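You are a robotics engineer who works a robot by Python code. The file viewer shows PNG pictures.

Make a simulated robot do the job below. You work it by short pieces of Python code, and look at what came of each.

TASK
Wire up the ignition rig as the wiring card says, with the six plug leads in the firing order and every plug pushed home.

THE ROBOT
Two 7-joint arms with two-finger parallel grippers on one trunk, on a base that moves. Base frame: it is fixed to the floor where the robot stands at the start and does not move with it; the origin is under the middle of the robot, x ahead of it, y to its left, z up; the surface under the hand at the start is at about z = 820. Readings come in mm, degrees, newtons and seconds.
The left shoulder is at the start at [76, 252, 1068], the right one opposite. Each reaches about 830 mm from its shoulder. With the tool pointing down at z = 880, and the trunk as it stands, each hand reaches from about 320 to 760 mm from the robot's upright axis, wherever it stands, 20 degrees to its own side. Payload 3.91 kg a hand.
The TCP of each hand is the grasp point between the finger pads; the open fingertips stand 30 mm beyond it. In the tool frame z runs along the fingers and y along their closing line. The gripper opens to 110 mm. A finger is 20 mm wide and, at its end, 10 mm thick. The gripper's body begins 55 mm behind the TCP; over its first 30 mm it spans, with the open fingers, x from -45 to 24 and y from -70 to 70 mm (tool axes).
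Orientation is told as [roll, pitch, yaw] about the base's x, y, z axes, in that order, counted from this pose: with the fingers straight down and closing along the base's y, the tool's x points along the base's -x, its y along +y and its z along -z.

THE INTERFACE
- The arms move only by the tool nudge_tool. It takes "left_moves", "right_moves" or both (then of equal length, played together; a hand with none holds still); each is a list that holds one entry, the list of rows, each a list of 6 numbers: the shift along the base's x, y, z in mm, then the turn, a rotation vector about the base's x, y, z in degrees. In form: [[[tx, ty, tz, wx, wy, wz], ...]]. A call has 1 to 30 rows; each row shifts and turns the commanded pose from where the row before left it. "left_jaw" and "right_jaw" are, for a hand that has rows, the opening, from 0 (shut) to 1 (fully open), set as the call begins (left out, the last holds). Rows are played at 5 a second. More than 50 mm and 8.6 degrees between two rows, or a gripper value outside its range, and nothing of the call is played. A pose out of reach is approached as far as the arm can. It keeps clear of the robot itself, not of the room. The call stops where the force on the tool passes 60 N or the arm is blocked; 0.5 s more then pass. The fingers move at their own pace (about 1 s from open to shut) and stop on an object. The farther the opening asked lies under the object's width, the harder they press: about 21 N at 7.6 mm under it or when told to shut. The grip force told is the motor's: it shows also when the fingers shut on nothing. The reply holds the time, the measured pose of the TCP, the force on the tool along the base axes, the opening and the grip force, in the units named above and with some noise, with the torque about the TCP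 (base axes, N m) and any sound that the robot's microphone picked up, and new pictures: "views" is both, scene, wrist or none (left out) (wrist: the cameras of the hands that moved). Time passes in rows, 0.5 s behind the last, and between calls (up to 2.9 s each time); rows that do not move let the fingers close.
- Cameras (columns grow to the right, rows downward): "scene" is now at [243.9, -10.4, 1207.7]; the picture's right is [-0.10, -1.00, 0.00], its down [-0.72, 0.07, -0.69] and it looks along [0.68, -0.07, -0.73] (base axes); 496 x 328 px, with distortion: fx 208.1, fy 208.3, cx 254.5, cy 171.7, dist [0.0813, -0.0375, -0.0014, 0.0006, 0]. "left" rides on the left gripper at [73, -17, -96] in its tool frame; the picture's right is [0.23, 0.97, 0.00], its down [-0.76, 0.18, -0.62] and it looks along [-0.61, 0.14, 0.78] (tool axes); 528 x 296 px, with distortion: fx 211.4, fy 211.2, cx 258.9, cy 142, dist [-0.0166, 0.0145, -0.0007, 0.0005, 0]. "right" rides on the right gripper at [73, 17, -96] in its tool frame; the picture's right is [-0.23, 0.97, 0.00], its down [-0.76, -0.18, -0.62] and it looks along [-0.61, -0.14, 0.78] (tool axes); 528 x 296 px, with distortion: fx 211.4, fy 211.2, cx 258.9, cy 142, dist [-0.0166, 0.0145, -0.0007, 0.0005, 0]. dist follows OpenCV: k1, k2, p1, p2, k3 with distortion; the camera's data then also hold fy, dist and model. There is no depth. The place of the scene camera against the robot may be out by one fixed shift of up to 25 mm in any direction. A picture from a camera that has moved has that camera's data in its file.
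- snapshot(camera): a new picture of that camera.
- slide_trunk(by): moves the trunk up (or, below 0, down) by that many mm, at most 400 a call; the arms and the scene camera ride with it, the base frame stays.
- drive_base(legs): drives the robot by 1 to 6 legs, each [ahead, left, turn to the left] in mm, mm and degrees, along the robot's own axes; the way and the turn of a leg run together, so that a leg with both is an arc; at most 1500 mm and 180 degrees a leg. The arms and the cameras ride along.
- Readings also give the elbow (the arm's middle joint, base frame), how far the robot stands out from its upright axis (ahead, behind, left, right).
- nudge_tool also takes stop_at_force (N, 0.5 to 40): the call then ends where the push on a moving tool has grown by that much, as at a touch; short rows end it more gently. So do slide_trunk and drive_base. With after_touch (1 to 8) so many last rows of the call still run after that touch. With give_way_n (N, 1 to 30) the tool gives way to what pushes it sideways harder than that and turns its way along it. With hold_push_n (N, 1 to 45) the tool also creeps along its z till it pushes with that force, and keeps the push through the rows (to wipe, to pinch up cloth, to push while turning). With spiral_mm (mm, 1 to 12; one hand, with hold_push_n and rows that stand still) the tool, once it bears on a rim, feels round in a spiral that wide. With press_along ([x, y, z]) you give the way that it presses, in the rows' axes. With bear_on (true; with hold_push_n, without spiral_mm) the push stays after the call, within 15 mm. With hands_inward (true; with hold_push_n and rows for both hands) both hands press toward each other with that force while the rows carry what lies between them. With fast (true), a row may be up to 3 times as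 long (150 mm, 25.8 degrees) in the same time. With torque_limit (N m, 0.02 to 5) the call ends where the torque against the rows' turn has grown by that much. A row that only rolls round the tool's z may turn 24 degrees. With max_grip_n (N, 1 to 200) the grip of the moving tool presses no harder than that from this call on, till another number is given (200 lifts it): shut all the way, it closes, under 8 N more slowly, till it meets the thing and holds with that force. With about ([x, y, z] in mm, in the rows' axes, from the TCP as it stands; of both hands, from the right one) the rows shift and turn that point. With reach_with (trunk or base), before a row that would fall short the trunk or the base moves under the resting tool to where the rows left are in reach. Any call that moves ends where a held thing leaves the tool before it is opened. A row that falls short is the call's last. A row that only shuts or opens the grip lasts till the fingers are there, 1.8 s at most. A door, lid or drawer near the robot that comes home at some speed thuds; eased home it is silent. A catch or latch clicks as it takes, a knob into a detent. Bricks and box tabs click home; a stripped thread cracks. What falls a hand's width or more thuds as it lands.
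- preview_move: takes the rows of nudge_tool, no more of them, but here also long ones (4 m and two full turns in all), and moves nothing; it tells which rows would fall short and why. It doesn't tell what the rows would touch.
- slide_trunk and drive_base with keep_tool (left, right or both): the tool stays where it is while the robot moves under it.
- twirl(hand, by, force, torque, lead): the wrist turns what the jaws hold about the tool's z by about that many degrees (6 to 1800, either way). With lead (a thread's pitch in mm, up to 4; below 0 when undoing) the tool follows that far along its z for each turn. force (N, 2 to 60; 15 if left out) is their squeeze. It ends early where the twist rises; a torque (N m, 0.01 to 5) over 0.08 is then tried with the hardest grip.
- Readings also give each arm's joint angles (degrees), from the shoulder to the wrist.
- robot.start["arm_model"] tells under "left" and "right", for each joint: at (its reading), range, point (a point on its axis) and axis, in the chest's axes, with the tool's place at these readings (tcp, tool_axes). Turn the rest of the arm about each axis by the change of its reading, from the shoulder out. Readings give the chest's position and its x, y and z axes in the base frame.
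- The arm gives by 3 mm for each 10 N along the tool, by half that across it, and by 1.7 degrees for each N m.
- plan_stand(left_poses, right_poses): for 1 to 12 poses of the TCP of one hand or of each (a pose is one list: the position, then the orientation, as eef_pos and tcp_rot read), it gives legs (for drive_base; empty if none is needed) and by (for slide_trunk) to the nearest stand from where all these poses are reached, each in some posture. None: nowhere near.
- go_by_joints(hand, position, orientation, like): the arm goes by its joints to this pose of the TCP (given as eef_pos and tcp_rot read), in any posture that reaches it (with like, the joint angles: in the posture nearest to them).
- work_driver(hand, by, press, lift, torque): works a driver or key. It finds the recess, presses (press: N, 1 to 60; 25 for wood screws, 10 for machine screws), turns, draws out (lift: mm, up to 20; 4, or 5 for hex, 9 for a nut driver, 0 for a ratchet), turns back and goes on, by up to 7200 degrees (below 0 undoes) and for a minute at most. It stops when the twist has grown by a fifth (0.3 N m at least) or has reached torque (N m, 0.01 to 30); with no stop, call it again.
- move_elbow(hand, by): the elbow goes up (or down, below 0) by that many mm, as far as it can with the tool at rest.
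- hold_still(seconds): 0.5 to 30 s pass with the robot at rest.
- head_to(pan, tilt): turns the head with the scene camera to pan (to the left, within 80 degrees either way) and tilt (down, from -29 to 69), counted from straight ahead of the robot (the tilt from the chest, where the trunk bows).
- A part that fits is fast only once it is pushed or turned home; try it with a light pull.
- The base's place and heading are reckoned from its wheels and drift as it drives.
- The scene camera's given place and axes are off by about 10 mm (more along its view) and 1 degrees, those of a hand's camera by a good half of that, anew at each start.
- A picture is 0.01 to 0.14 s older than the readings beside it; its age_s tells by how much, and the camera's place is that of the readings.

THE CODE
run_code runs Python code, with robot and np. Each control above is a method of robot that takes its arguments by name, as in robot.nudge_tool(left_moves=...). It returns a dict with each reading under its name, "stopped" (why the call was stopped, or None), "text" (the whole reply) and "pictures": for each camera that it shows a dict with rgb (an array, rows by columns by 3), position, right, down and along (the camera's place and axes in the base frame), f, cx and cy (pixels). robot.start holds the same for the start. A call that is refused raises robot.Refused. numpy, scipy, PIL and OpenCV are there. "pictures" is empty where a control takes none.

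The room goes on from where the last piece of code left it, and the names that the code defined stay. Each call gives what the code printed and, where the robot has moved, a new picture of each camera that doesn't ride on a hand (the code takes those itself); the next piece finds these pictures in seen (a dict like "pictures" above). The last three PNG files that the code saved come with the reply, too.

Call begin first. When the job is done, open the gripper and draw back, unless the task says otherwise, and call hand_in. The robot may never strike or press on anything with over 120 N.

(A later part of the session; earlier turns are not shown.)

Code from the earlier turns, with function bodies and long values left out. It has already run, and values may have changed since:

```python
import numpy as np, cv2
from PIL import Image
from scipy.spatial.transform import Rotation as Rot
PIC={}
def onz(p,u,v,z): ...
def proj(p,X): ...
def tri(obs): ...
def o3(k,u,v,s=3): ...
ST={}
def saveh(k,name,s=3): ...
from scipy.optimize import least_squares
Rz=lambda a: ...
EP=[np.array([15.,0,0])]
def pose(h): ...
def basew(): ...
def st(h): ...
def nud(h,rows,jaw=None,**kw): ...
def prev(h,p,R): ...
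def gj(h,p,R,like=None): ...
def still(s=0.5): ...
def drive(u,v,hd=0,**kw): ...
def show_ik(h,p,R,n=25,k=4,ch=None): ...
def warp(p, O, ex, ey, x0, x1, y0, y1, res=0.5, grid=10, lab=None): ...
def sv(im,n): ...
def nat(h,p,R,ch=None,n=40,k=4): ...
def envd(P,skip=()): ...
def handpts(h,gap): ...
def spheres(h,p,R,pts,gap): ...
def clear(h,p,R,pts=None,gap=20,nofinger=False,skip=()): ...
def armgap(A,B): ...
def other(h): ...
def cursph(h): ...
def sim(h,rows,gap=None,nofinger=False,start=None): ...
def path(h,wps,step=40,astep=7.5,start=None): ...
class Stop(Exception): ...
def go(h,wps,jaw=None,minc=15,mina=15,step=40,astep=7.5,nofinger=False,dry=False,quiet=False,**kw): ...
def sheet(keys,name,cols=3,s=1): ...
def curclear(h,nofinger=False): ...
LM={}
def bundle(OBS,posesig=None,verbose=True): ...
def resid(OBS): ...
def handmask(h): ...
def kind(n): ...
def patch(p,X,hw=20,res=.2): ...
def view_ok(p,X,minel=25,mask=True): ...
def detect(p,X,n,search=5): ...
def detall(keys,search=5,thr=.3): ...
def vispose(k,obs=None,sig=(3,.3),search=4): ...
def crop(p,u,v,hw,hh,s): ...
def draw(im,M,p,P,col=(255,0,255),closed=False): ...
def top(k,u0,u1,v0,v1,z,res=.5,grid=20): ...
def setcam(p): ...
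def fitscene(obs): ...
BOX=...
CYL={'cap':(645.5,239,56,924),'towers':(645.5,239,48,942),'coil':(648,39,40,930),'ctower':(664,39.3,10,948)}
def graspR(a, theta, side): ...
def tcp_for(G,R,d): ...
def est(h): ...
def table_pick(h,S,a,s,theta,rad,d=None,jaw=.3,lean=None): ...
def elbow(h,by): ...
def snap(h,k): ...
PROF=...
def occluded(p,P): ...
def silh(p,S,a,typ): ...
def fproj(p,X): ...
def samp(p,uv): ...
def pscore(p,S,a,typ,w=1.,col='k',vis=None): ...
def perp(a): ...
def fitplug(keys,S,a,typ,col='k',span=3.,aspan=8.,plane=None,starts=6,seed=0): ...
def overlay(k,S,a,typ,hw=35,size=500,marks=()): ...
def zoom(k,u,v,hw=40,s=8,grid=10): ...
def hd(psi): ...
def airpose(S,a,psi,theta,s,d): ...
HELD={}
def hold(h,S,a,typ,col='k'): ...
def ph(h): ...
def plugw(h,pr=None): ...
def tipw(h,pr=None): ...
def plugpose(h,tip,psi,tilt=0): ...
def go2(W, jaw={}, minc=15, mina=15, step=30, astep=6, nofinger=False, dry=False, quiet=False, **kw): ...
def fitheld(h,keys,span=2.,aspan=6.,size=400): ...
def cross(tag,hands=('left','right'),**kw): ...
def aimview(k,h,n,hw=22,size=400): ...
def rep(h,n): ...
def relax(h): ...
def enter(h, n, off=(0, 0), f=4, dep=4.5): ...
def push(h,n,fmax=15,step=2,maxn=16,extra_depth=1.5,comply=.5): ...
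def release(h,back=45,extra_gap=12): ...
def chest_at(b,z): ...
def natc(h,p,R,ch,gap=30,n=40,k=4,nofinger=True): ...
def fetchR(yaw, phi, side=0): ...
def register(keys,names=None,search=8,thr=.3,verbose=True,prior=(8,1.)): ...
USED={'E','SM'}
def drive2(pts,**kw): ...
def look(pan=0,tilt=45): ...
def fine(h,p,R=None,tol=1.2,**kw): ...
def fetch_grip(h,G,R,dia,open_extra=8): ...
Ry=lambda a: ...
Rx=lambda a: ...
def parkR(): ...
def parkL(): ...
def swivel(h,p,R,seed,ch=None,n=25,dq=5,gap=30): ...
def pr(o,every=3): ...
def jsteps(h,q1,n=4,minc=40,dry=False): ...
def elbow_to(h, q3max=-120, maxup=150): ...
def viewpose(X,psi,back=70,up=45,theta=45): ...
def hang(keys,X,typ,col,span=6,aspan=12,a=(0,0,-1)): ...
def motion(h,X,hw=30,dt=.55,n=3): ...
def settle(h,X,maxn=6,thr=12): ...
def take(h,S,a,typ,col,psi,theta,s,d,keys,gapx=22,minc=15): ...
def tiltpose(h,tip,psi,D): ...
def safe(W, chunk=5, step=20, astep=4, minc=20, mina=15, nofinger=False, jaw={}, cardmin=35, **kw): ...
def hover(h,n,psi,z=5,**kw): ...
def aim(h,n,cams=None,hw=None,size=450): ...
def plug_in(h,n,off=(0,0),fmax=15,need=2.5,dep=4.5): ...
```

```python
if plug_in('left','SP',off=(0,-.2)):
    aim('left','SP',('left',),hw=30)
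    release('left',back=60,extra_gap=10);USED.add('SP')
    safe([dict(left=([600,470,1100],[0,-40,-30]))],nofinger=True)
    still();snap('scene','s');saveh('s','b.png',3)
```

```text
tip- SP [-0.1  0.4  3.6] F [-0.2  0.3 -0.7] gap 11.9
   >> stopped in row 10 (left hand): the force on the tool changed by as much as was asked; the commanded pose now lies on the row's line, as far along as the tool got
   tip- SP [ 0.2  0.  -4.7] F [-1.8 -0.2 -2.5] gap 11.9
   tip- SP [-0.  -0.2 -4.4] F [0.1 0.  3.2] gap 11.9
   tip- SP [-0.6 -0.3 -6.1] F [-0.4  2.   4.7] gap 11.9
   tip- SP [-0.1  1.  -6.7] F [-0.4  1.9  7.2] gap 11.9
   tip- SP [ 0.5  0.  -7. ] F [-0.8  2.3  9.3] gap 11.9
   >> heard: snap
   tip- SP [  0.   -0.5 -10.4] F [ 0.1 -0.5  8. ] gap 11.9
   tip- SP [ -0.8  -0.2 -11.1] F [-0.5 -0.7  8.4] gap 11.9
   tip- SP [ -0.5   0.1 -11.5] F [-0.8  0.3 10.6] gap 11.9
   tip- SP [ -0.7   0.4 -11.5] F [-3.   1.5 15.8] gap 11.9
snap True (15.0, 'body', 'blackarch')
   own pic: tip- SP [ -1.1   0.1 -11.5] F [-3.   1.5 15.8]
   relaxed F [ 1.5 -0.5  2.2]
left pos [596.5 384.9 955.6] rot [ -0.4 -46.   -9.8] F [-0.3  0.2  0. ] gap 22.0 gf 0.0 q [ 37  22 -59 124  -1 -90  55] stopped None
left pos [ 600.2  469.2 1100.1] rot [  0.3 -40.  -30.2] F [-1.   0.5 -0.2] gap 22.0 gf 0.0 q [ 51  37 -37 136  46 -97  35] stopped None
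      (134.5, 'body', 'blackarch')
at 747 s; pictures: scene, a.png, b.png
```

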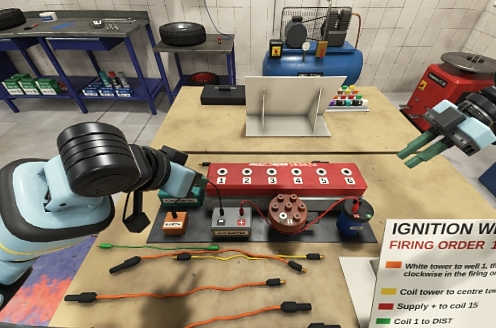

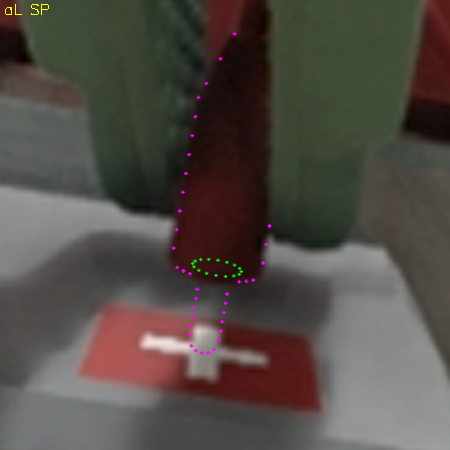

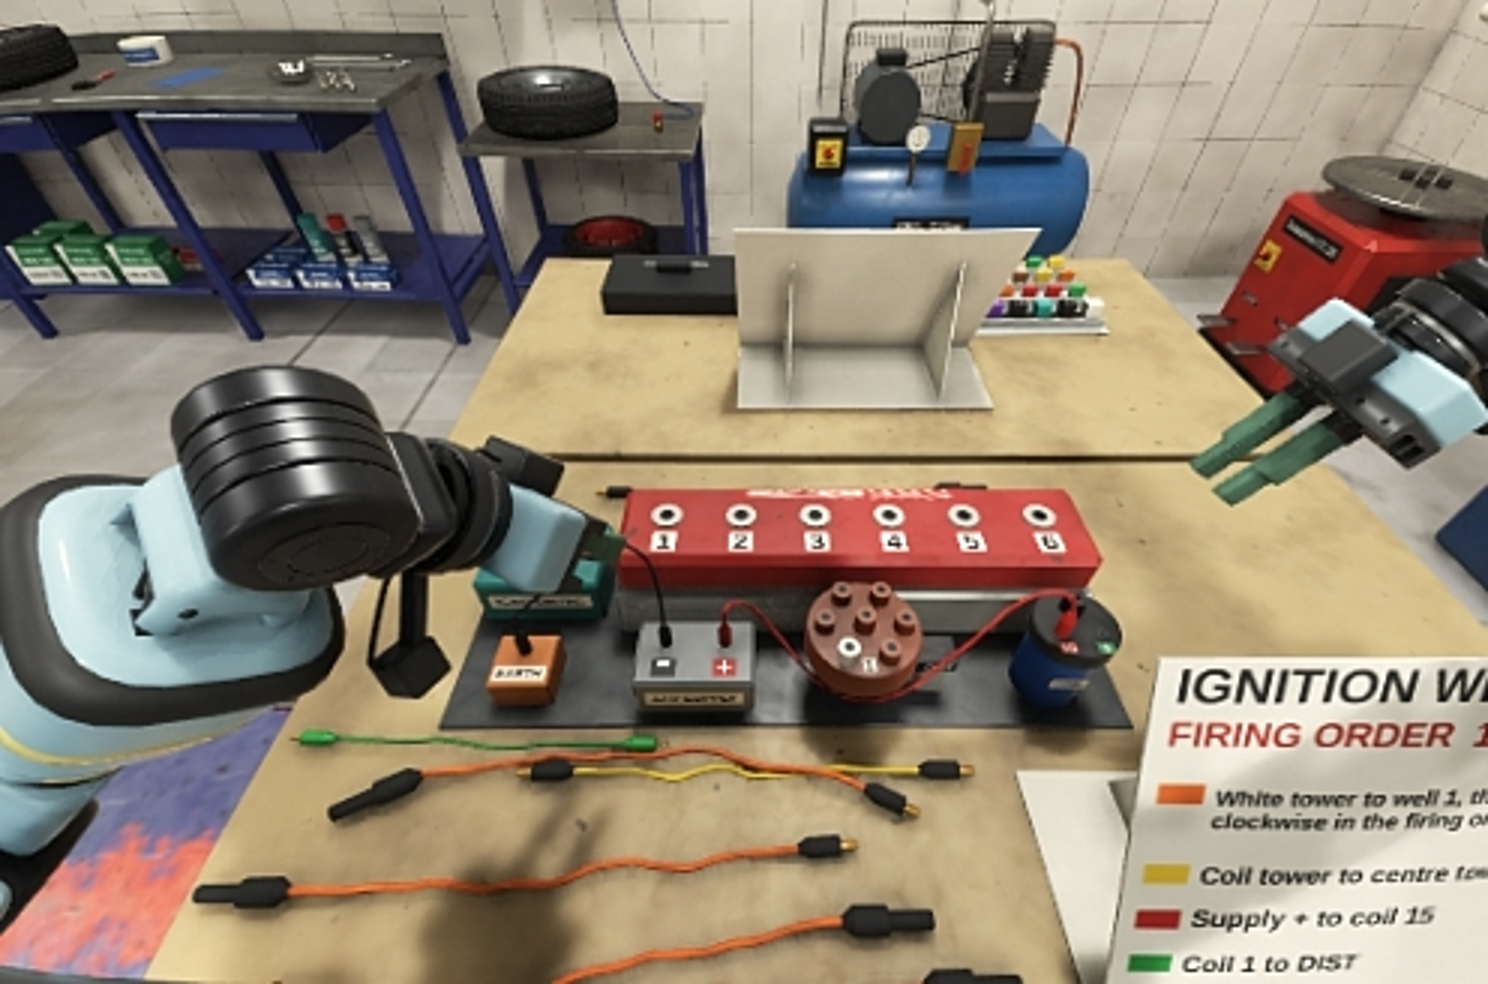

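```python
CYL['cap']=(645.5,239,54.5,924)
def nominal(h,typ,theta,s,d):
    t=np.radians(theta);a=np.array([np.sin(t),0,np.cos(t)]);HELD[h]=dict(S=np.array([0,0,30.-d])+a*s,a=a,typ=typ,col='k')
def best(h,n,psi,b,seed,z=None,qmin3=-128):
    typ=HELD[h]['typ'];p,R=plugpose(h,LM[n]+[0,0,-PROF[typ]['pin'] if z is None else z],psi);o=swivel(h,p,R,seed,chest_at(b,1255),gap=2*PROF[typ]['rb'])
    o=[x for x in o if x[0]>10 and x[1][2]>qmin3 and -10<x[1][1]<82]
    if not o:print(h,n,psi,b,'none');return
    a,q,pts,c=max(o,key=lambda x:min(x[3][0],60)+min(x[0],30)*.3);print(h,n,psi,b,round(a),np.round(q).astype(int).tolist(),np.round(pts[3]),c)
nominal('left','ban',50,10.5,0);nominal('right','ban',40,17,7)
for b in([190,330],[150,230],[190,230],[150,160],[110,160],[220,160]):
    best('right','C1',100,b,[100,50,-115,80,140,-60,-95]);best('left','D',-3,b,[60,5,-70,110,10,-85,75])
HELD.clear()
```

```text
right C1 100 [190, 330] 20 [109, 58, -127, 85, 144, -59, -101] [ 401. -193. 1260.] (36.5, 'fore', 'card')
left D -3 [190, 330] none
right C1 100 [150, 230] 17 [107, 45, -125, 82, 147, -53, -94] [ 420. -239. 1259.] (40.2, 'fore', 'card')
left D -3 [150, 230] 27 [69, 4, -91, 91, 7, -85, 89] [ 446.  474. 1069.] (21.8, 'wrist', 'card')
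right C1 100 [190, 230] 20 [110, 50, -127, 93, 143, -48, -90] [ 438. -262. 1267.] (46.0, 'fore', 'card')
left D -3 [190, 230] 25 [78, 2, -104, 98, 15, -89, 103] [ 509.  467. 1110.] (21.8, 'wrist', 'card')
right C1 100 [150, 160] 18 [107, 38, -125, 85, 146, -46, -87] [ 445. -276. 1262.] (46.3, 'fore', 'card')
left D -3 [150, 160] 32 [42, 9, -61, 102, -12, -83, 60] [345. 438. 970.] (21.8, 'wrist', 'card')
right C1 100 [110, 160] 14 [105, 33, -123, 72, 150, -52, -91] [ 421. -250. 1251.] (38.2, 'fore', 'card')
left D -3 [110, 160] 30 [45, 7, -58, 95, -10, -78, 57] [321. 427. 980.] (21.8, 'wrist', 'card')
right C1 100 [220, 160] 22 [109, 46, -125, 103, 135, -39, -76] [ 484. -315. 1265.] (53.9, 'body', 'cover')
left D -3 [220, 160] 29 [26, 6, -56, 113, -25, -86, 51] [335. 419. 932.] (21.8, 'wrist', 'card')
at 747 s; pictures: none, as the robot has not moved
```

```python
BOX['redarch']=([585,50,820],[660,385,985])  # soft; used only for the far moves
del BOX['redarch']
safe([dict(right=([680,-40,1280],[0,-50,40]),left=([640,650,1130],[0,-30,-50]))],step=35,astep=7,chunk=8)
drive2([(110,370)]);still();snap('scene','s');register(['s'],search=10)
def plug_on_table(k,pts,typ,s=1):
    z=820+PROF[typ]['rb'];T,B=[onz(PIC[k],(u+.5)/s-.5,(v+.5)/s-.5,z) for u,v in pts];a=(T-B)/np.linalg.norm(T-B);return T-a*PROF[typ]['pin'],a
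def hover_pick(h,S,a,typ,theta,col='k',up=40,jaw=.33,via=None):
    S=np.array(S,float);a=np.array(a,float);R=graspR(a,theta,[0,0,1]);p=tcp_for(S-12*a+[0,0,up],R,0)
    safe([{h:(p+[0,0,90],R)},{h:(p,R)}],jaw={h:jaw},nofinger=True,step=35,astep=7,chunk=8);still();snap(h,'k1')
    S,a=fitplug(['k1'],S,a,typ,col,span=4,aspan=6,plane=np.array([0,0,1.]));print('  plug S',S,'a',np.round(a,3).tolist())
    sv(overlay('k1',S,a,typ,size=600,hw=45 if typ!='boot' else 60),'a.png');saveh('k1','b.png',2);return S,a
elbow('left',100)
S,a=hover_pick('left',[583,787,826],[0,1,0],'ban',50,'g')
```

```text
left pos [ 639.5  649.6 1127.2] rot [  0.1 -29.9 -50.2] F [ 0.1 -0.4  0.3] gap 22.0 gf 0.2 q [ 50  58 -21 112  82 -92 -12] stopped None
      (185.5, 'body', 'blackarch')
right pos [ 680.7  -40.3 1281.7] rot [ -0.1 -50.1  40.3] F [-0.1  0.1 -0.3] gap 19.9 gf 0.1 q [ 137   73 -112   99  118  -55  -18] stopped None
      (184.3, 'cam', 'card')
base [109.6 372.2  -0.7] None
register [-0.02, 0.13, 0.85] n 7 rms mm 0.11 base [109.5 373.1  -0.7]
left pos [ 559.9  692.8 1127.2] rot [ -0.  -29.9 -50.1] F [-0.1  0.5  0. ] gap 22.0 gf 0.1 q [ 80  72 -63 112  94 -72 -11] stopped None
   elbow [ 246.   932.5 1234.3] (149.7, 'finger', 'blackarch')
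left pos [583.4 756.3 887.6] rot [  0.1  40.3 -89.7] F [-0.2  0.3  0.4] gap 36.8 gf 0.2 q [ 77  41 -97  84  49 -98 -39] stopped None
      (28.0, 'wrist', 'blackarch')
  plug S [587.5 780.5 826. ] a [0.022, 1.0, 0.0]
at 759 s; pictures: scene, a.png, b.png
```

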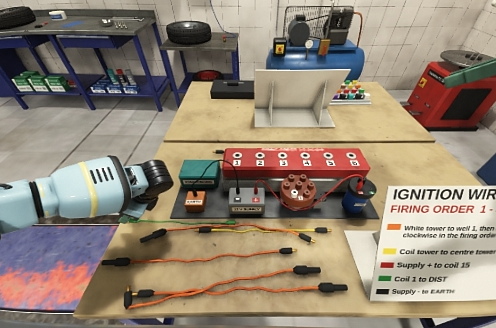

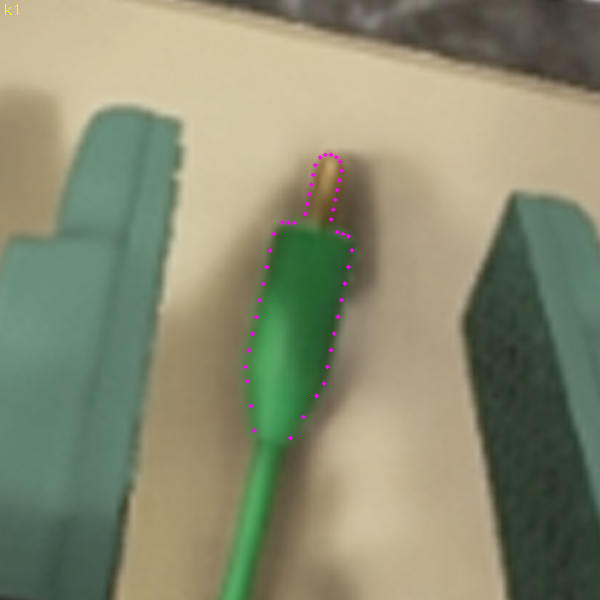

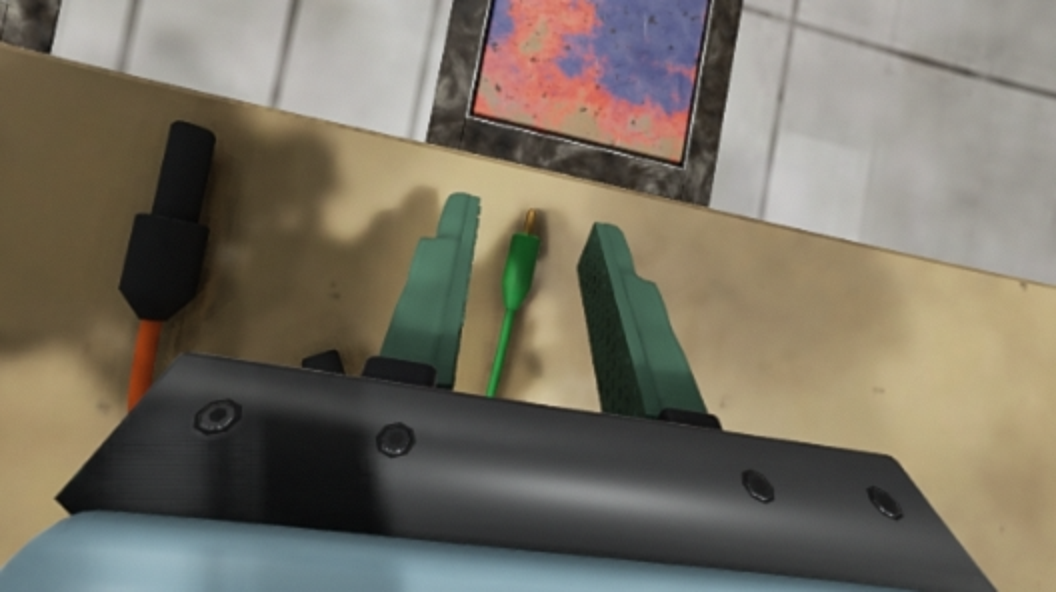

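```python
def table_pick(h,S,a,typ,col,s,theta,extra_gap=14,minc=2):
    rad=PROF[typ]['rb'];a=np.array([a[0],a[1],0.]);a/=np.linalg.norm(a);R=graspR(a,theta,[0,0,1])
    t=np.radians(theta);dmax=(rad-10*np.cos(t))/np.sin(t)
    G=np.array([S[0],S[1],820+rad])-s*a;p=tcp_for(G,R,dmax)
    go(h,[(p+[0,0,7],R)],jaw=(2*rad+extra_gap)/110,minc=minc,nofinger=True,step=20,quiet=True)
    e=p-est(h)[0]
    nud(h,[[e[0],e[1],-1.5,0,0,0]]+[[0,0,-1.5,0,0,0]]*7,stop_at_force=2.5);print('   at',est(h)[0]-p)
    nud(h,[[0,0,.4,0,0,0]]);nud(h,[[0]*6]*6,jaw=0);st(h);hold(h,[S[0],S[1],820+rad],a,typ,col)
    if abs(ST[h+'_finger_gap']-2*rad+.8)>1.8:raise Stop('odd gap')
    go(h,[(pose(h)[0]+[0,0,30],None)],nofinger=True,step=12,minc=minc,quiet=True)
table_pick('left',S,a,'ban','g',11,50)
safe([dict(left=([540,700,1020],[0,5,-90])),dict(left=([510,580,1120],[0,-35,-88])),dict(left=([510,500,1150],[0,-42,-85]))],step=15,astep=4,chunk=10,nofinger=True)
X=np.array([505,435,905.])
safe([dict(right=([560,200,1150],[0,-45,55])),dict(right=viewpose(X,65))],jaw={'right':.4},step=30,astep=6)
still(4);settle('right',X)
snap('scene','h2');snap('right','h1');saveh('h1','a.png',2);saveh('h2','b.png',2)
```

```text
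>> stopped in row 6 (left hand): the force on the tool changed by as much as was asked; the commanded pose now lies on the row's line, as far along as the tool got
   at [ 1.   0.6 -0. ]
left pos [588.  750.4 848.7] rot [  0.   39.9 -91.5] F [0.4 0.3 0.9] gap 11.9 gf 21.0 q [ 73  38 -98  78  47 -94 -40] stopped None
  held left ban S [ 7.9  0.  37.2] theta 50.1
left pos [ 510.3  500.4 1150.1] rot [  0.4 -42.  -85. ] F [-0.9  0.3 -1. ] gap 11.9 gf 20.5 q [ 82  54 -61 119 103 -68 -22] stopped None
      (184.1, 'body', 'blackarch')
right pos [467.9 357.1 965.7] rot [  0.  -45.1  65. ] F [-0.7 -0.1 -0.5] gap 43.6 gf 0.1 q [  92   36 -113  124   35  -35   49] stopped None
      (72.7, 'fore', 'card')
  motion [6.0, 5.5] 0
at 784 s; pictures: scene, a.png, b.png
```

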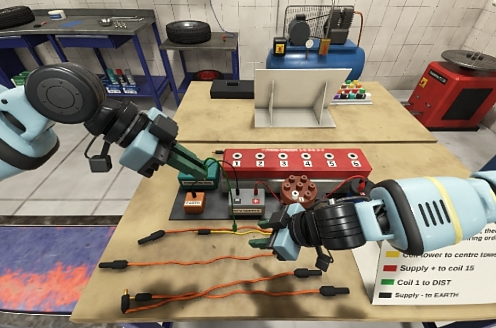

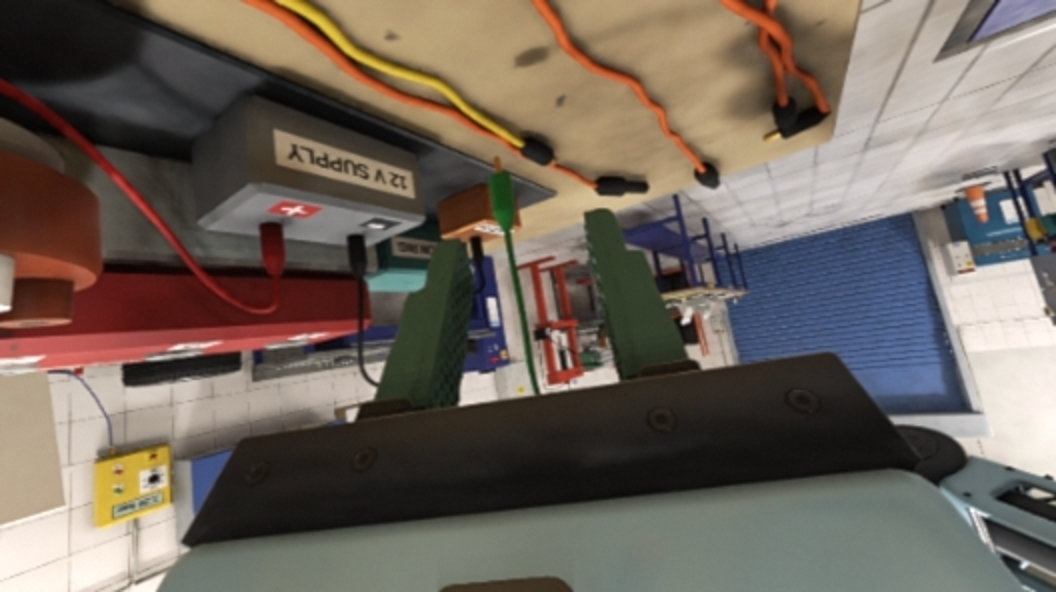

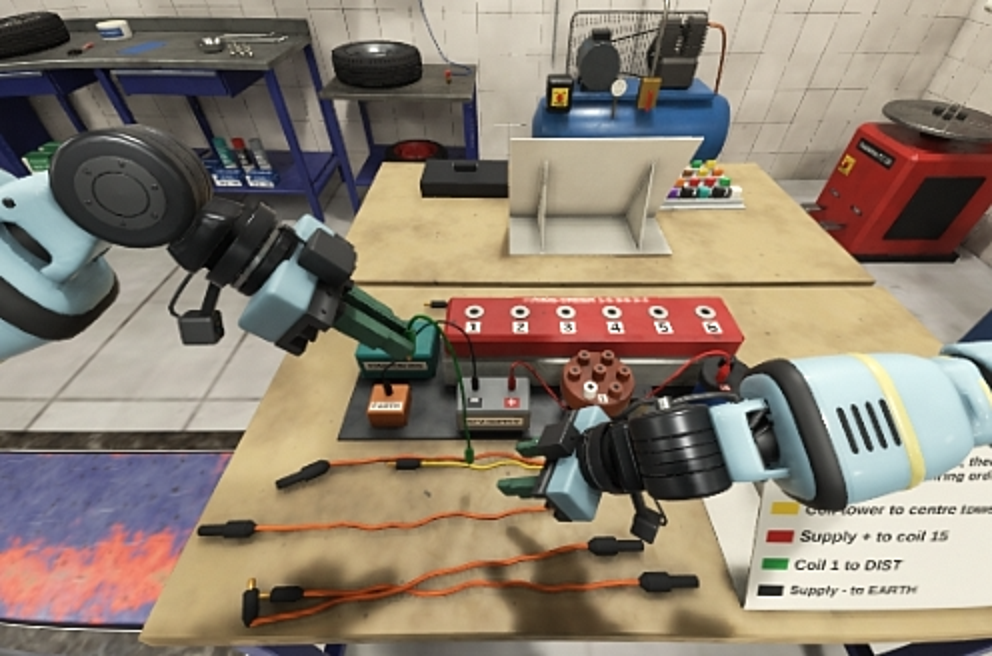

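```python
def take(h,S,a,typ,col,psi,theta,s,d,keys,gapx=22,minc=15):
    dia=2*PROF[typ]['rb'];p,R=airpose(S,a,psi,theta,s,d)
    go(h,[(p-hd(psi)*42+[0,0,8],R)],jaw=(dia+gapx)/110,step=20,quiet=True,minc=minc);still()
    snap(h,'h4');S,a=hang(keys+['h4'],S-a*PROF[typ]['lb']/2,typ,col,span=3,aspan=6,a=a)
    Image.open('a.png').save('b.png')
    p,R=airpose(S,a,psi,theta,s,d);go(h,[(p,R)],step=12,quiet=True,minc=minc);fine(h,p,R)
    nud(h,[[0]*6]*6,jaw=0);st(h);hold(h,S,a,typ,col)
    g=ST[h+'_finger_gap']
    if abs(g-dia+.8)>1.8:raise Stop('odd gap')
X,e=tri([o3('h2',469,455,2),o3('h1',502,192,2)]);print(X,e)
S,a=hang(['h1','h2'],X,'ban','g',span=3)
take('right',S,a,'ban','g',65,40,17,7,['h1','h2'],minc=20)
safe([dict(left=plugpose('left',[520,520,1060],-70),right=plugpose('right',[515,410,960],55)),dict(left=plugpose('left',[540,510,990],-45),right=plugpose('right',[540,410,990],45))],chunk=8)
cross('x0',span=3)
```

```text
[522.9 434.7 895.4] [0.9, 0.9]
  plug S [523.  434.8 886.2] a [-0.09, -0.031, -0.995]
  plug S [522.7 434.7 886.2] a [-0.086, -0.051, -0.995]
right pos [518.9 423.2 921.5] rot [  4.1 -35.1  63. ] F [-0.  -0.2 -0.1] gap 11.7 gf 20.6 q [  98   15 -120  101   61  -29   39] stopped None
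  held right ban S [10.7  0.  36. ] theta 39.9
left pos [ 524.9  526.5 1034. ] rot [  0.  -50.3 -44.8] F [0.7 0.1 0. ] gap 11.9 gf 21.0 q [ 60  61 -66 132  46 -48  31] stopped None
      (122.6, 'body', 'blackarch')
right pos [ 527.6  399.6 1036.7] rot [  0.  -40.   44.6] F [-0.5 -0.2 -0.2] gap 11.7 gf 20.5 q [ 103   22 -107  117   48  -53   67] stopped None
      (114.5, 'fore', 'card')
  held left ban S [ 8.9 -0.  37. ] theta 50.5
  held right ban S [10.7  0.  38.3] theta 34.6
at 794 s; pictures: scene, b.png, a.png
```

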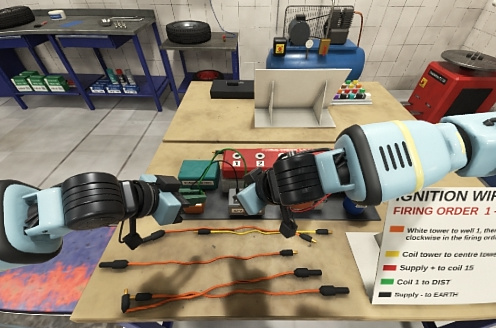

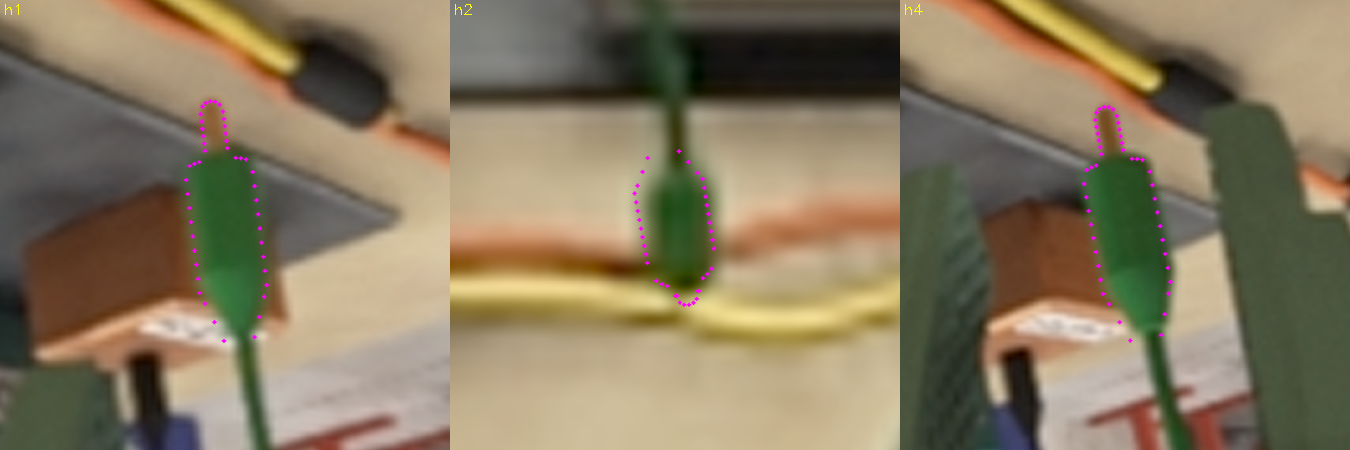

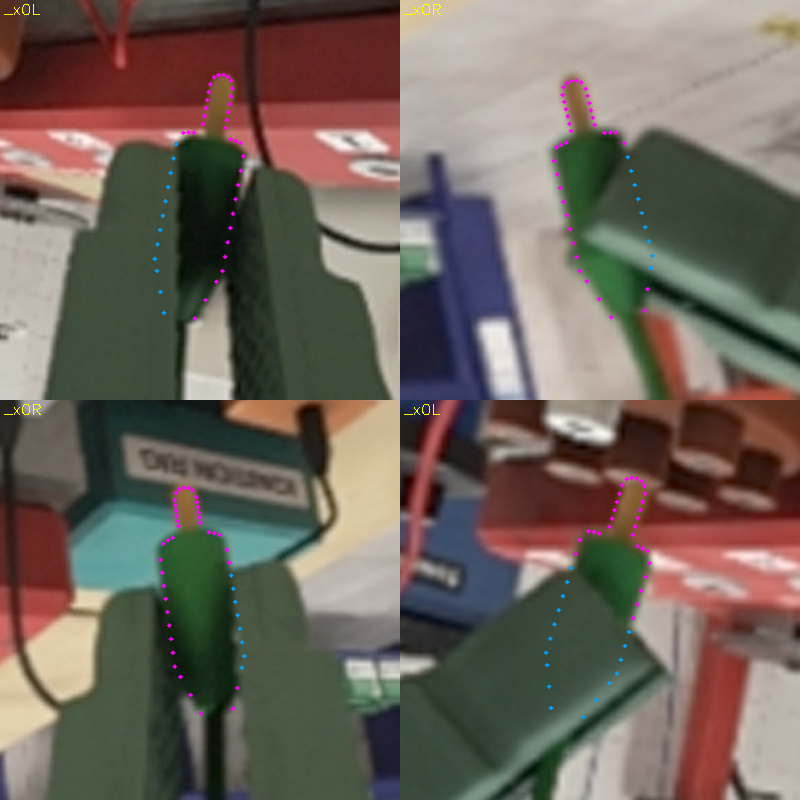

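```python
safe([dict(left=plugpose('left',[530,505,985],-35),right=plugpose('right',[560,425,985],50))],chunk=8)
still(1);snap('left','x1L');snap('right','x1R')
sv(np.vstack([fitheld('left',['x0L','x0R','x1L','x1R'],2,8),fitheld('right',['x0R','x0L','x1R','x1L'],2,8)]),'a.png')
```

```text
left pos [ 509.3  517.6 1027.4] rot [  0.  -50.3 -35.1] F [-0.4  0.2 -1.4] gap 11.9 gf 21.5 q [ 56  58 -65 138  31 -59  47] stopped None
      (140.0, 'body', 'blackarch')
right pos [ 553.5  415.  1034.5] rot [  0. -35.  50.] F [ 0.1 -0.2 -0.4] gap 11.7 gf 21.1 q [ 106   18 -108  107   63  -48   51] stopped None
      (118.0, 'body', 'blackarch')
  held left ban S [ 8.  -0.  37.4] theta 50.6
  held right ban S [11.5  0.  38. ] theta 35.5
at 796 s; pictures: scene, a.png
```

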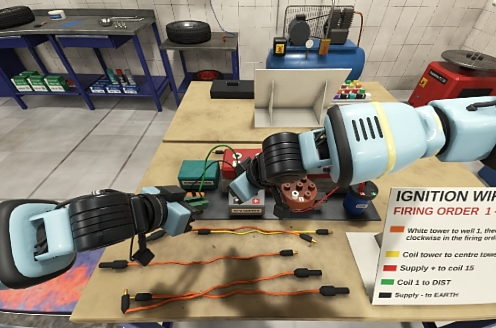

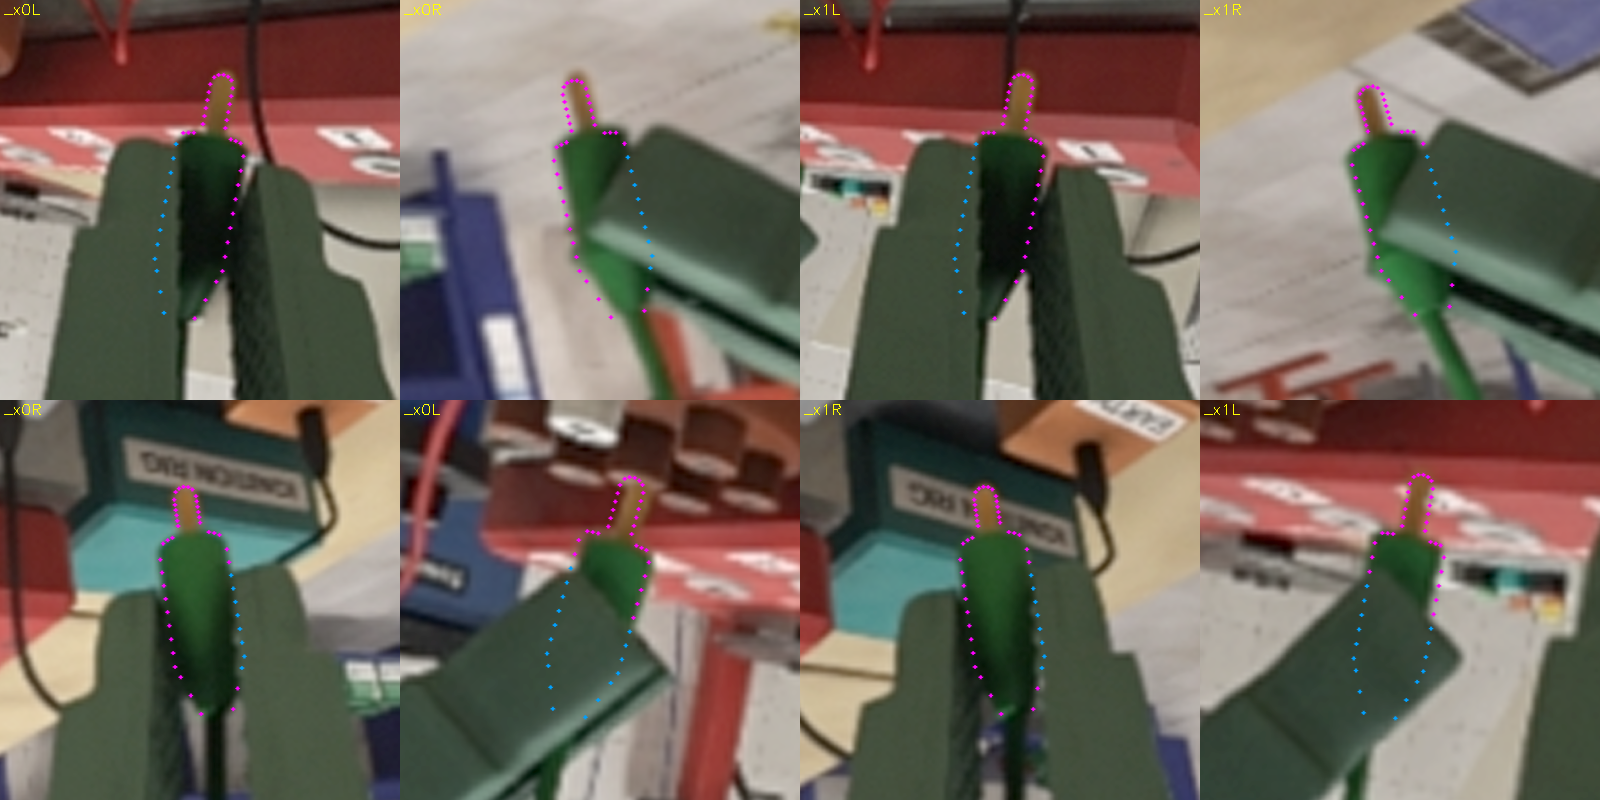

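```python
safe([dict(left=plugpose('left',[580,500,1120],-45),right=plugpose('right',[590,380,1150],65))],chunk=8)
drive2([(165,205)]);still();snap('scene','s');register(['s'],search=10)
elbow_to('right',-122)
W=[dict(left=plugpose('left',[610,230,1080],-40),right=plugpose('right',[640,90,1120],90)),dict(left=plugpose('left',[600,200,1030],-35),right=plugpose('right',LM['C1']+[0,-15,75],100))]
safe(W,nofinger=True)
still();snap('right','aR');snap('left','aL');snap('scene','s');register(['aR','s'],search=4);saveh('s','a.png',2);sheet(['aL','aR'],'b.png',2,1.5)
```

```text
left pos [ 564.2  517.2 1162.4] rot [ -0.4 -50.5 -44.7] F [-0.1 -0.  -0.2] gap 11.9 gf 20.8 q [ 76  55 -57 127  67 -62  26] stopped None
      (188.7, 'body', 'blackarch')
right pos [ 585.8  369.8 1200.8] rot [  0.1 -35.5  64.9] F [-0.3  0.3 -0.2] gap 11.7 gf 21.2 q [117  28 -96  99 103 -55   6] stopped None
      (206.4, 'cam', 'card')
base [166.4 204.1  -1. ] None
register [0.0, 0.22, 0.96] n 7 rms mm 0.1 base [158.3 207.3  -1.1]
right pos [ 639.8  202.3 1201.9] rot [  0.  -35.5  64.8] F [ 0.4  0.2 -0.2] gap 11.7 gf 20.9 q [ 137   22 -121   99  126  -37   -5] stopped None
   elbow [ 430.6 -148.1 1434.4] (140.1, 'cam', 'card')
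left pos [ 582.1  214.1 1072.2] rot [ -0.1 -50.6 -35.5] F [-0.3 -0.3 -1. ] gap 11.9 gf 20.8 q [ 70  30 -71 129  29 -78  55] stopped None
      (87.8, 'body', 'card')
right pos [ 639.    -8.7 1056.5] rot [ -0.2 -35.8 100. ] F [ 0.4  0.4 -0.6] gap 11.7 gf 20.7 q [ 110   48 -113   90  134  -62  -76] stopped None
      (57.9, 'body', 'card')
register [0.07, -0.66, -2.1] n 7 rms mm 0.86 base [157.7 205.1  -1. ]
at 809 s; pictures: scene, a.png, b.png
```

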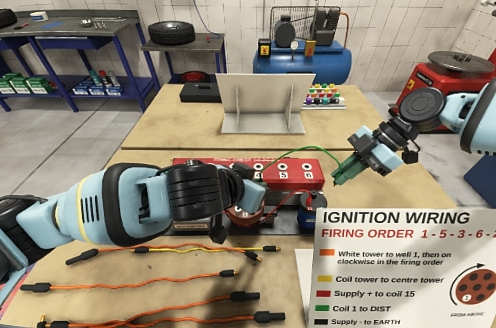

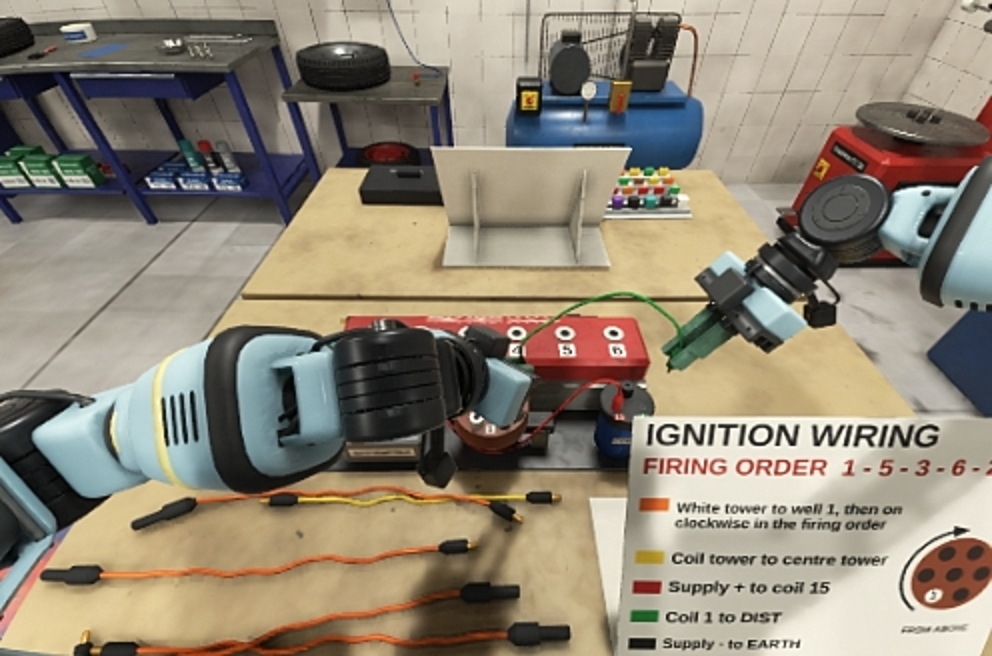

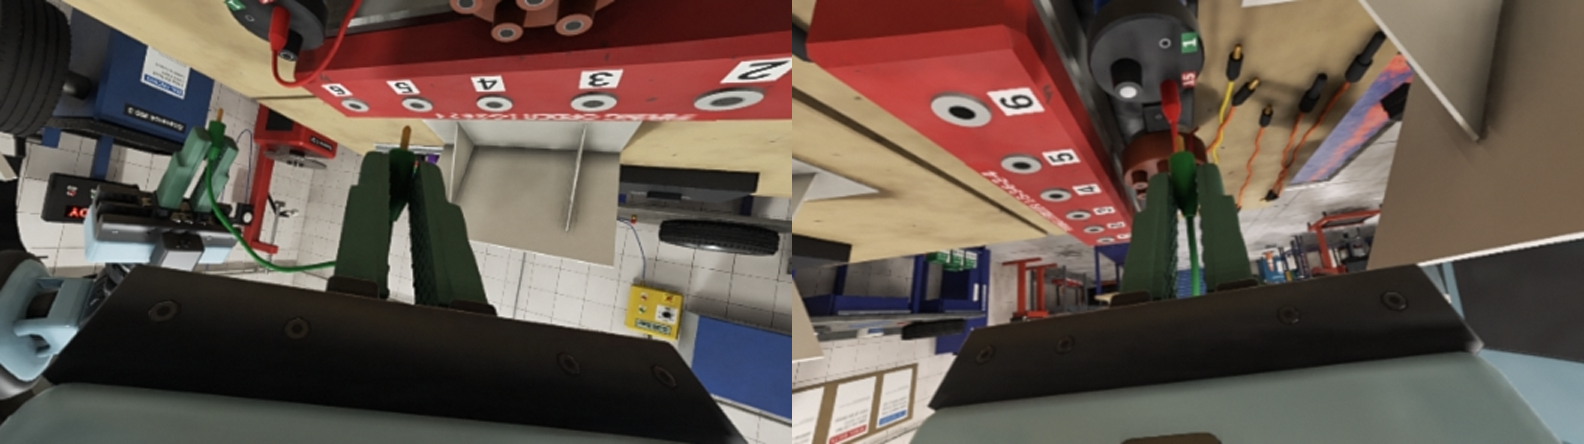

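```python
def register(keys,search=8,thr=.3,prior=(6,.4)):
    e0=EP[-1].copy();b=basew()
    def apply(x):
        Rd=Rz(x[0]);t=Rd@(np.array([e0[1],e0[2],0])-[b[0],b[1],0])+[b[0]+x[1],b[1]+x[2],0];EP[-1]=np.array([e0[0]+x[0],t[0],t[1]])
    x=np.zeros(3+6*len(keys));freeW=any(kind(m)=='W' and m not in USED for m in LM)
    for it,sr in enumerate((search,3)):
        obs=[]
        for k in keys:
            p=setcam(PIC[k])
            for n,X in LM.items():
                if n in USED:continue
                if 'hand' not in p and kind(n)!='W' and n!='T1':continue
                if it==0 and kind(n)!='W' and sr>5 and freeW:continue
                if not view_ok(p,X,18) or ('hand' in p and np.linalg.norm(X-p['position'])>(420 if kind(n)=='W' else 330)):continue
                if occluded(p,X[None])[0]:continue
                Y,c=detect(p,X,n,sr)
                if c<thr and np.linalg.norm(Y-X)<sr*1.4:obs.append((k,n,*proj(p,Y)[0]))
        def res(x):
            apply(x);out=[]
            for j,k in enumerate(keys):
                p=dict(setcam(PIC[k]));d=x[3+6*j:9+6*j];dR=Rot.from_rotvec(d[3:],degrees=True).as_matrix();p['position']=p['position']+d[:3]
                for a in('right','down','along'):p[a]=dR@p[a]
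                out+=[(fproj(p,LM[n][None])[0]-[u,v])/.2 for kk,n,u,v in obs if kk==k]
                out.append(d/(np.r_[[.55]*3,[.06]*3] if 'hand' in p else np.r_[[1.2]*3,[.08]*3]))
            return np.r_[np.concatenate(out),x[0]/prior[1],x[1:3]/prior[0]]
        if len(obs)<2:print('register: too few',len(obs));apply(x);return
        s=least_squares(res,x,loss='soft_l1');x=s.x;r=res(x)
    for k in keys:setcam(PIC[k])
    print('register',np.round(x[:3],2).tolist(),'n',{k:sum(o[0]==k for o in obs) for k in keys},'pic corr',[np.round(x[3+6*j:6+6*j],1).tolist() for j in range(len(keys))],'base',basew())
register(['aR','aL','s'],search=4)
safe([dict(left=plugpose('left',[600,170,1000],-30),right=plugpose('right',LM['C1']+[0,0,25],100))],nofinger=True)
hover('right','C1',100)
aim('right','C1',('right','left'));snap('scene','s');saveh('s','b.png',2)
```

```text
register [0.04, 0.22, 0.67] n {'aR': 5, 'aL': 8, 's': 3} pic corr [[-0.3, -0.4, -0.8], [0.3, 0.4, 0.3], [0.1, 0.0, 0.1]] base [157.9 205.7  -1. ]
left pos [ 578.5  181.6 1041.2] rot [  0.2 -51.  -30.1] F [-0.3  0.4 -0.3] gap 11.9 gf 21.3 q [ 66  22 -75 124  19 -83  61] stopped None
      (40.5, 'body', 'card')
right pos [ 638.     8.8 1003. ] rot [  0.1 -35.4 100.2] F [ 0.5 -0.8 -0.3] gap 11.7 gf 21.0 q [ 105   45 -114   88  132  -56  -77] stopped None
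      (54.5, 'body', 'card')
right pos [637.8   8.9 984.4] rot [  0.2 -35.3  99.6] F [-0.4 -0.2 -0.7] gap 11.7 gf 21.2 q [ 102   45 -114   88  131  -54  -78] stopped None
      (54.1, 'fore', 'card')
   own pic: tip- C1 [0.9 0.7 3.5] F [ 0.2 -0.  -0.2]
at 813 s; pictures: scene, a.png, b.png
```

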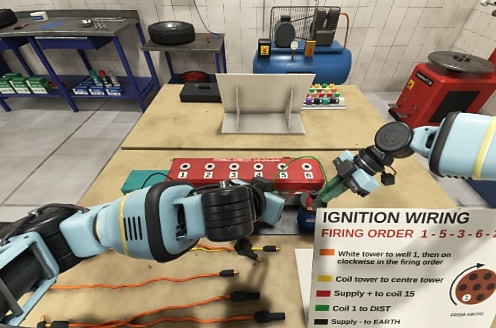

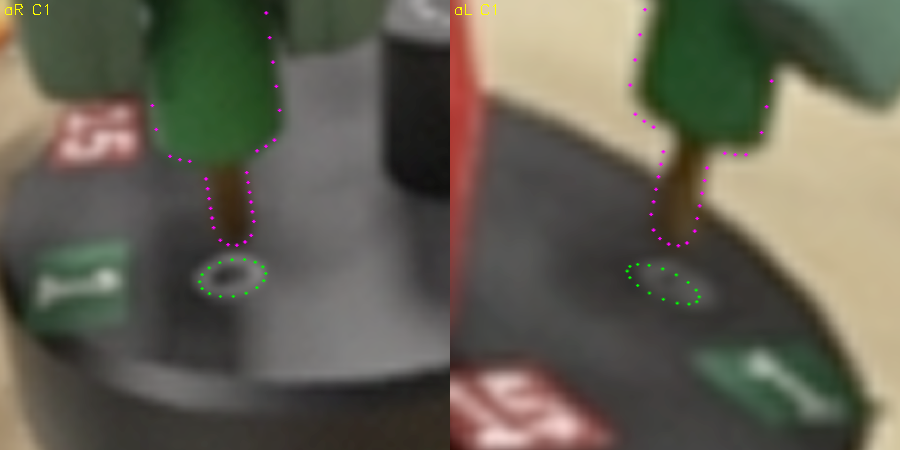

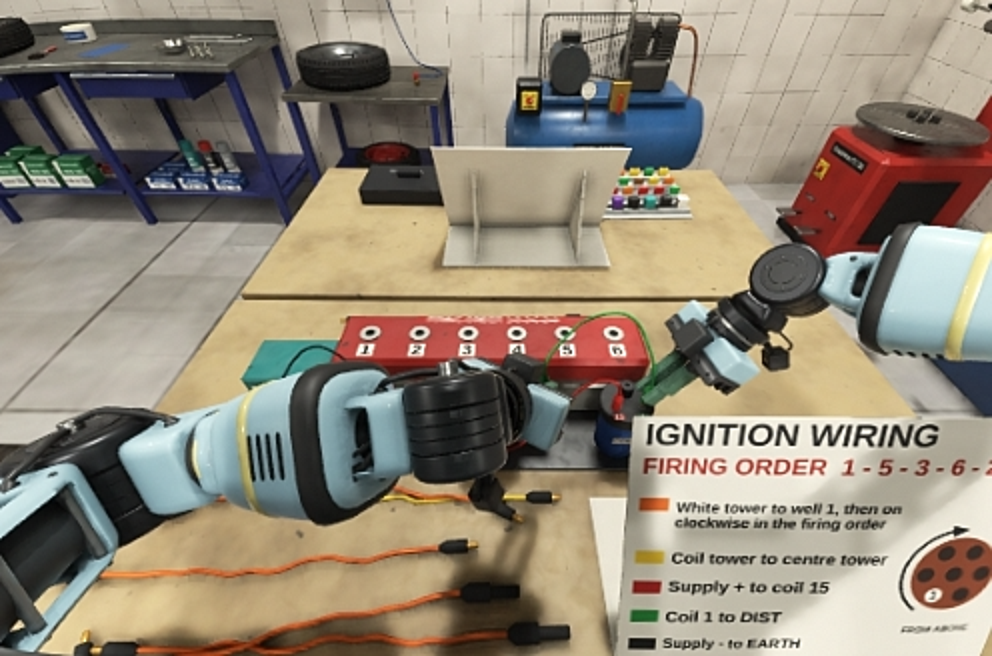

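```python
if plug_in('right','C1',off=(-.2,-.2)):
    aim('right','C1',('right','left'),hw=30)
    release('right',back=60,extra_gap=10);USED.add('C1')
    safe([dict(right=([720,-10,1100],[0,-28,105]))],nofinger=True)
    still();snap('right','aR');snap('left','aL');sheet(['aL','aR'],'b.png',2,1.5)
```

```text
tip- C1 [ 0.5 -0.2  3.1] F [ 0.3 -0.2 -0.8] gap 11.7
   >> stopped in row 8 (right hand): the force on the tool changed by as much as was asked; the commanded pose now lies on the row's line, as far along as the tool got
   tip- C1 [-0.7 -0.6 -2.5] F [-1.7  1.1  0.4] gap 11.7
   tip- C1 [-0.4 -0.2 -3.4] F [-2.2  1.4  4.5] gap 11.7
   tip- C1 [-0.7  0.  -5.7] F [-0.8  1.1  3.9] gap 11.7
   tip- C1 [-0.2 -0.9 -6.8] F [-3.4  1.   7. ] gap 11.7
   tip- C1 [-0.6 -0.  -7.7] F [-3.1  1.2  9.3] gap 11.7
   tip- C1 [-0.5 -0.2 -9.7] F [-1.3  1.   8. ] gap 11.6
   >> heard: snap
   tip- C1 [ -0.5  -0.8 -11.1] F [-3.7  1.8  8.8] gap 11.6
   tip- C1 [ -1.3  -0.3 -11.3] F [-1.8 -0.1 10.5] gap 11.6
   tip- C1 [ -1.1  -0.2 -10.8] F [-2.8 -0.6 16.4] gap 11.6
snap True (38.8, 'fore', 'card')
   own pic: tip- C1 [ -1.    0.  -11.3] F [-2.8 -0.6 16.4]
   relaxed F [-1.2  3.4  3.2]
right pos [ 643.9  -29.2 1015. ] rot [ -0.2 -35.6 100.2] F [-0.6  0.9  0.1] gap 21.8 gf 0.0 q [ 104   49 -112   86  132  -61  -80] stopped None
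right pos [ 720.8  -13.3 1100.5] rot [ -0.4 -28.  105.2] F [ 0.1 -0.1  0.3] gap 21.8 gf 0.0 q [ 110   34 -109   64  132  -78  -83] stopped None
      (144.5, 'fore', 'card')
at 834 s; pictures: scene, a.png, b.png
```

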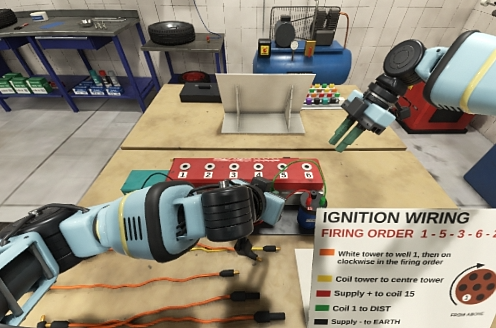

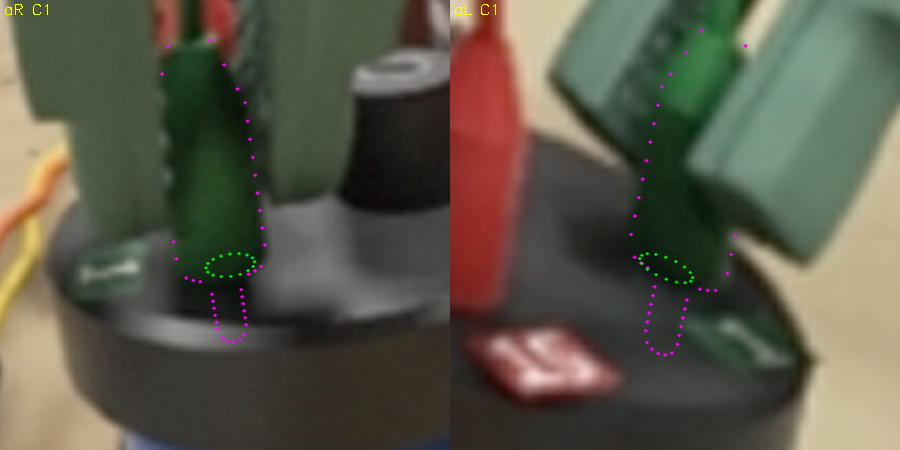

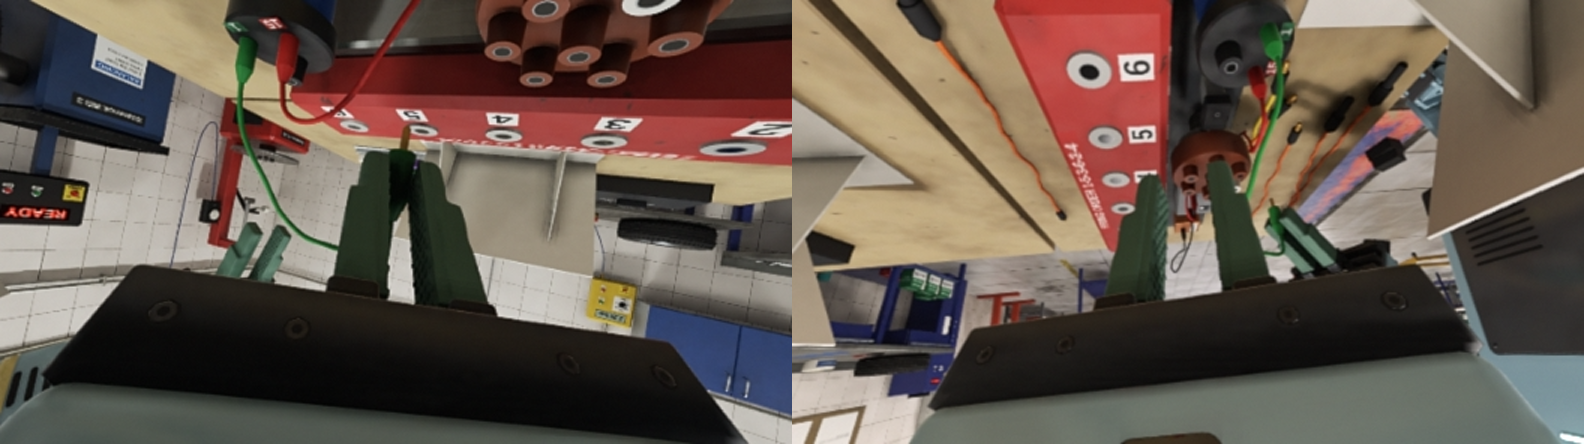

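```python
safe([dict(left=plugpose('left',LM['D']+[0,0,90],-12)),dict(left=plugpose('left',LM['D']+[0,0,55],-4))],nofinger=True,minc=15)
go('left',[plugpose('left',LM['D']+[0,0,20],-4)],nofinger=True,minc=15,step=5,stop_at_force=3)
still();snap('left','aL');snap('right','aR');sheet(['aL','aR'],'b.png',2,1.5);print(curclear('left'))
aim('left','D',('left','right'),hw=35)
```

```text
left pos [621.  160.8 985.6] rot [ -0.2 -50.4  -4. ] F [ 0.2  0.5 -0.6] gap 11.9 gf 21.2 q [ 61   8 -78 105   4 -94  76] stopped None
      (30.0, 'body', 'card')
left pos [620.7 162.3 948.9] rot [  0.1 -50.3  -4.3] F [0.4 0.2 0.3] gap 11.9 gf 21.1 q [ 59   9 -80 101   1 -90  78] stopped None
(8.1, 'finger', 'cap')
   own pic: tip- D [-1.3  0.7 18.3] F [ 0.4  0.4 -0.1]
at 839 s; pictures: scene, b.png, a.png
```

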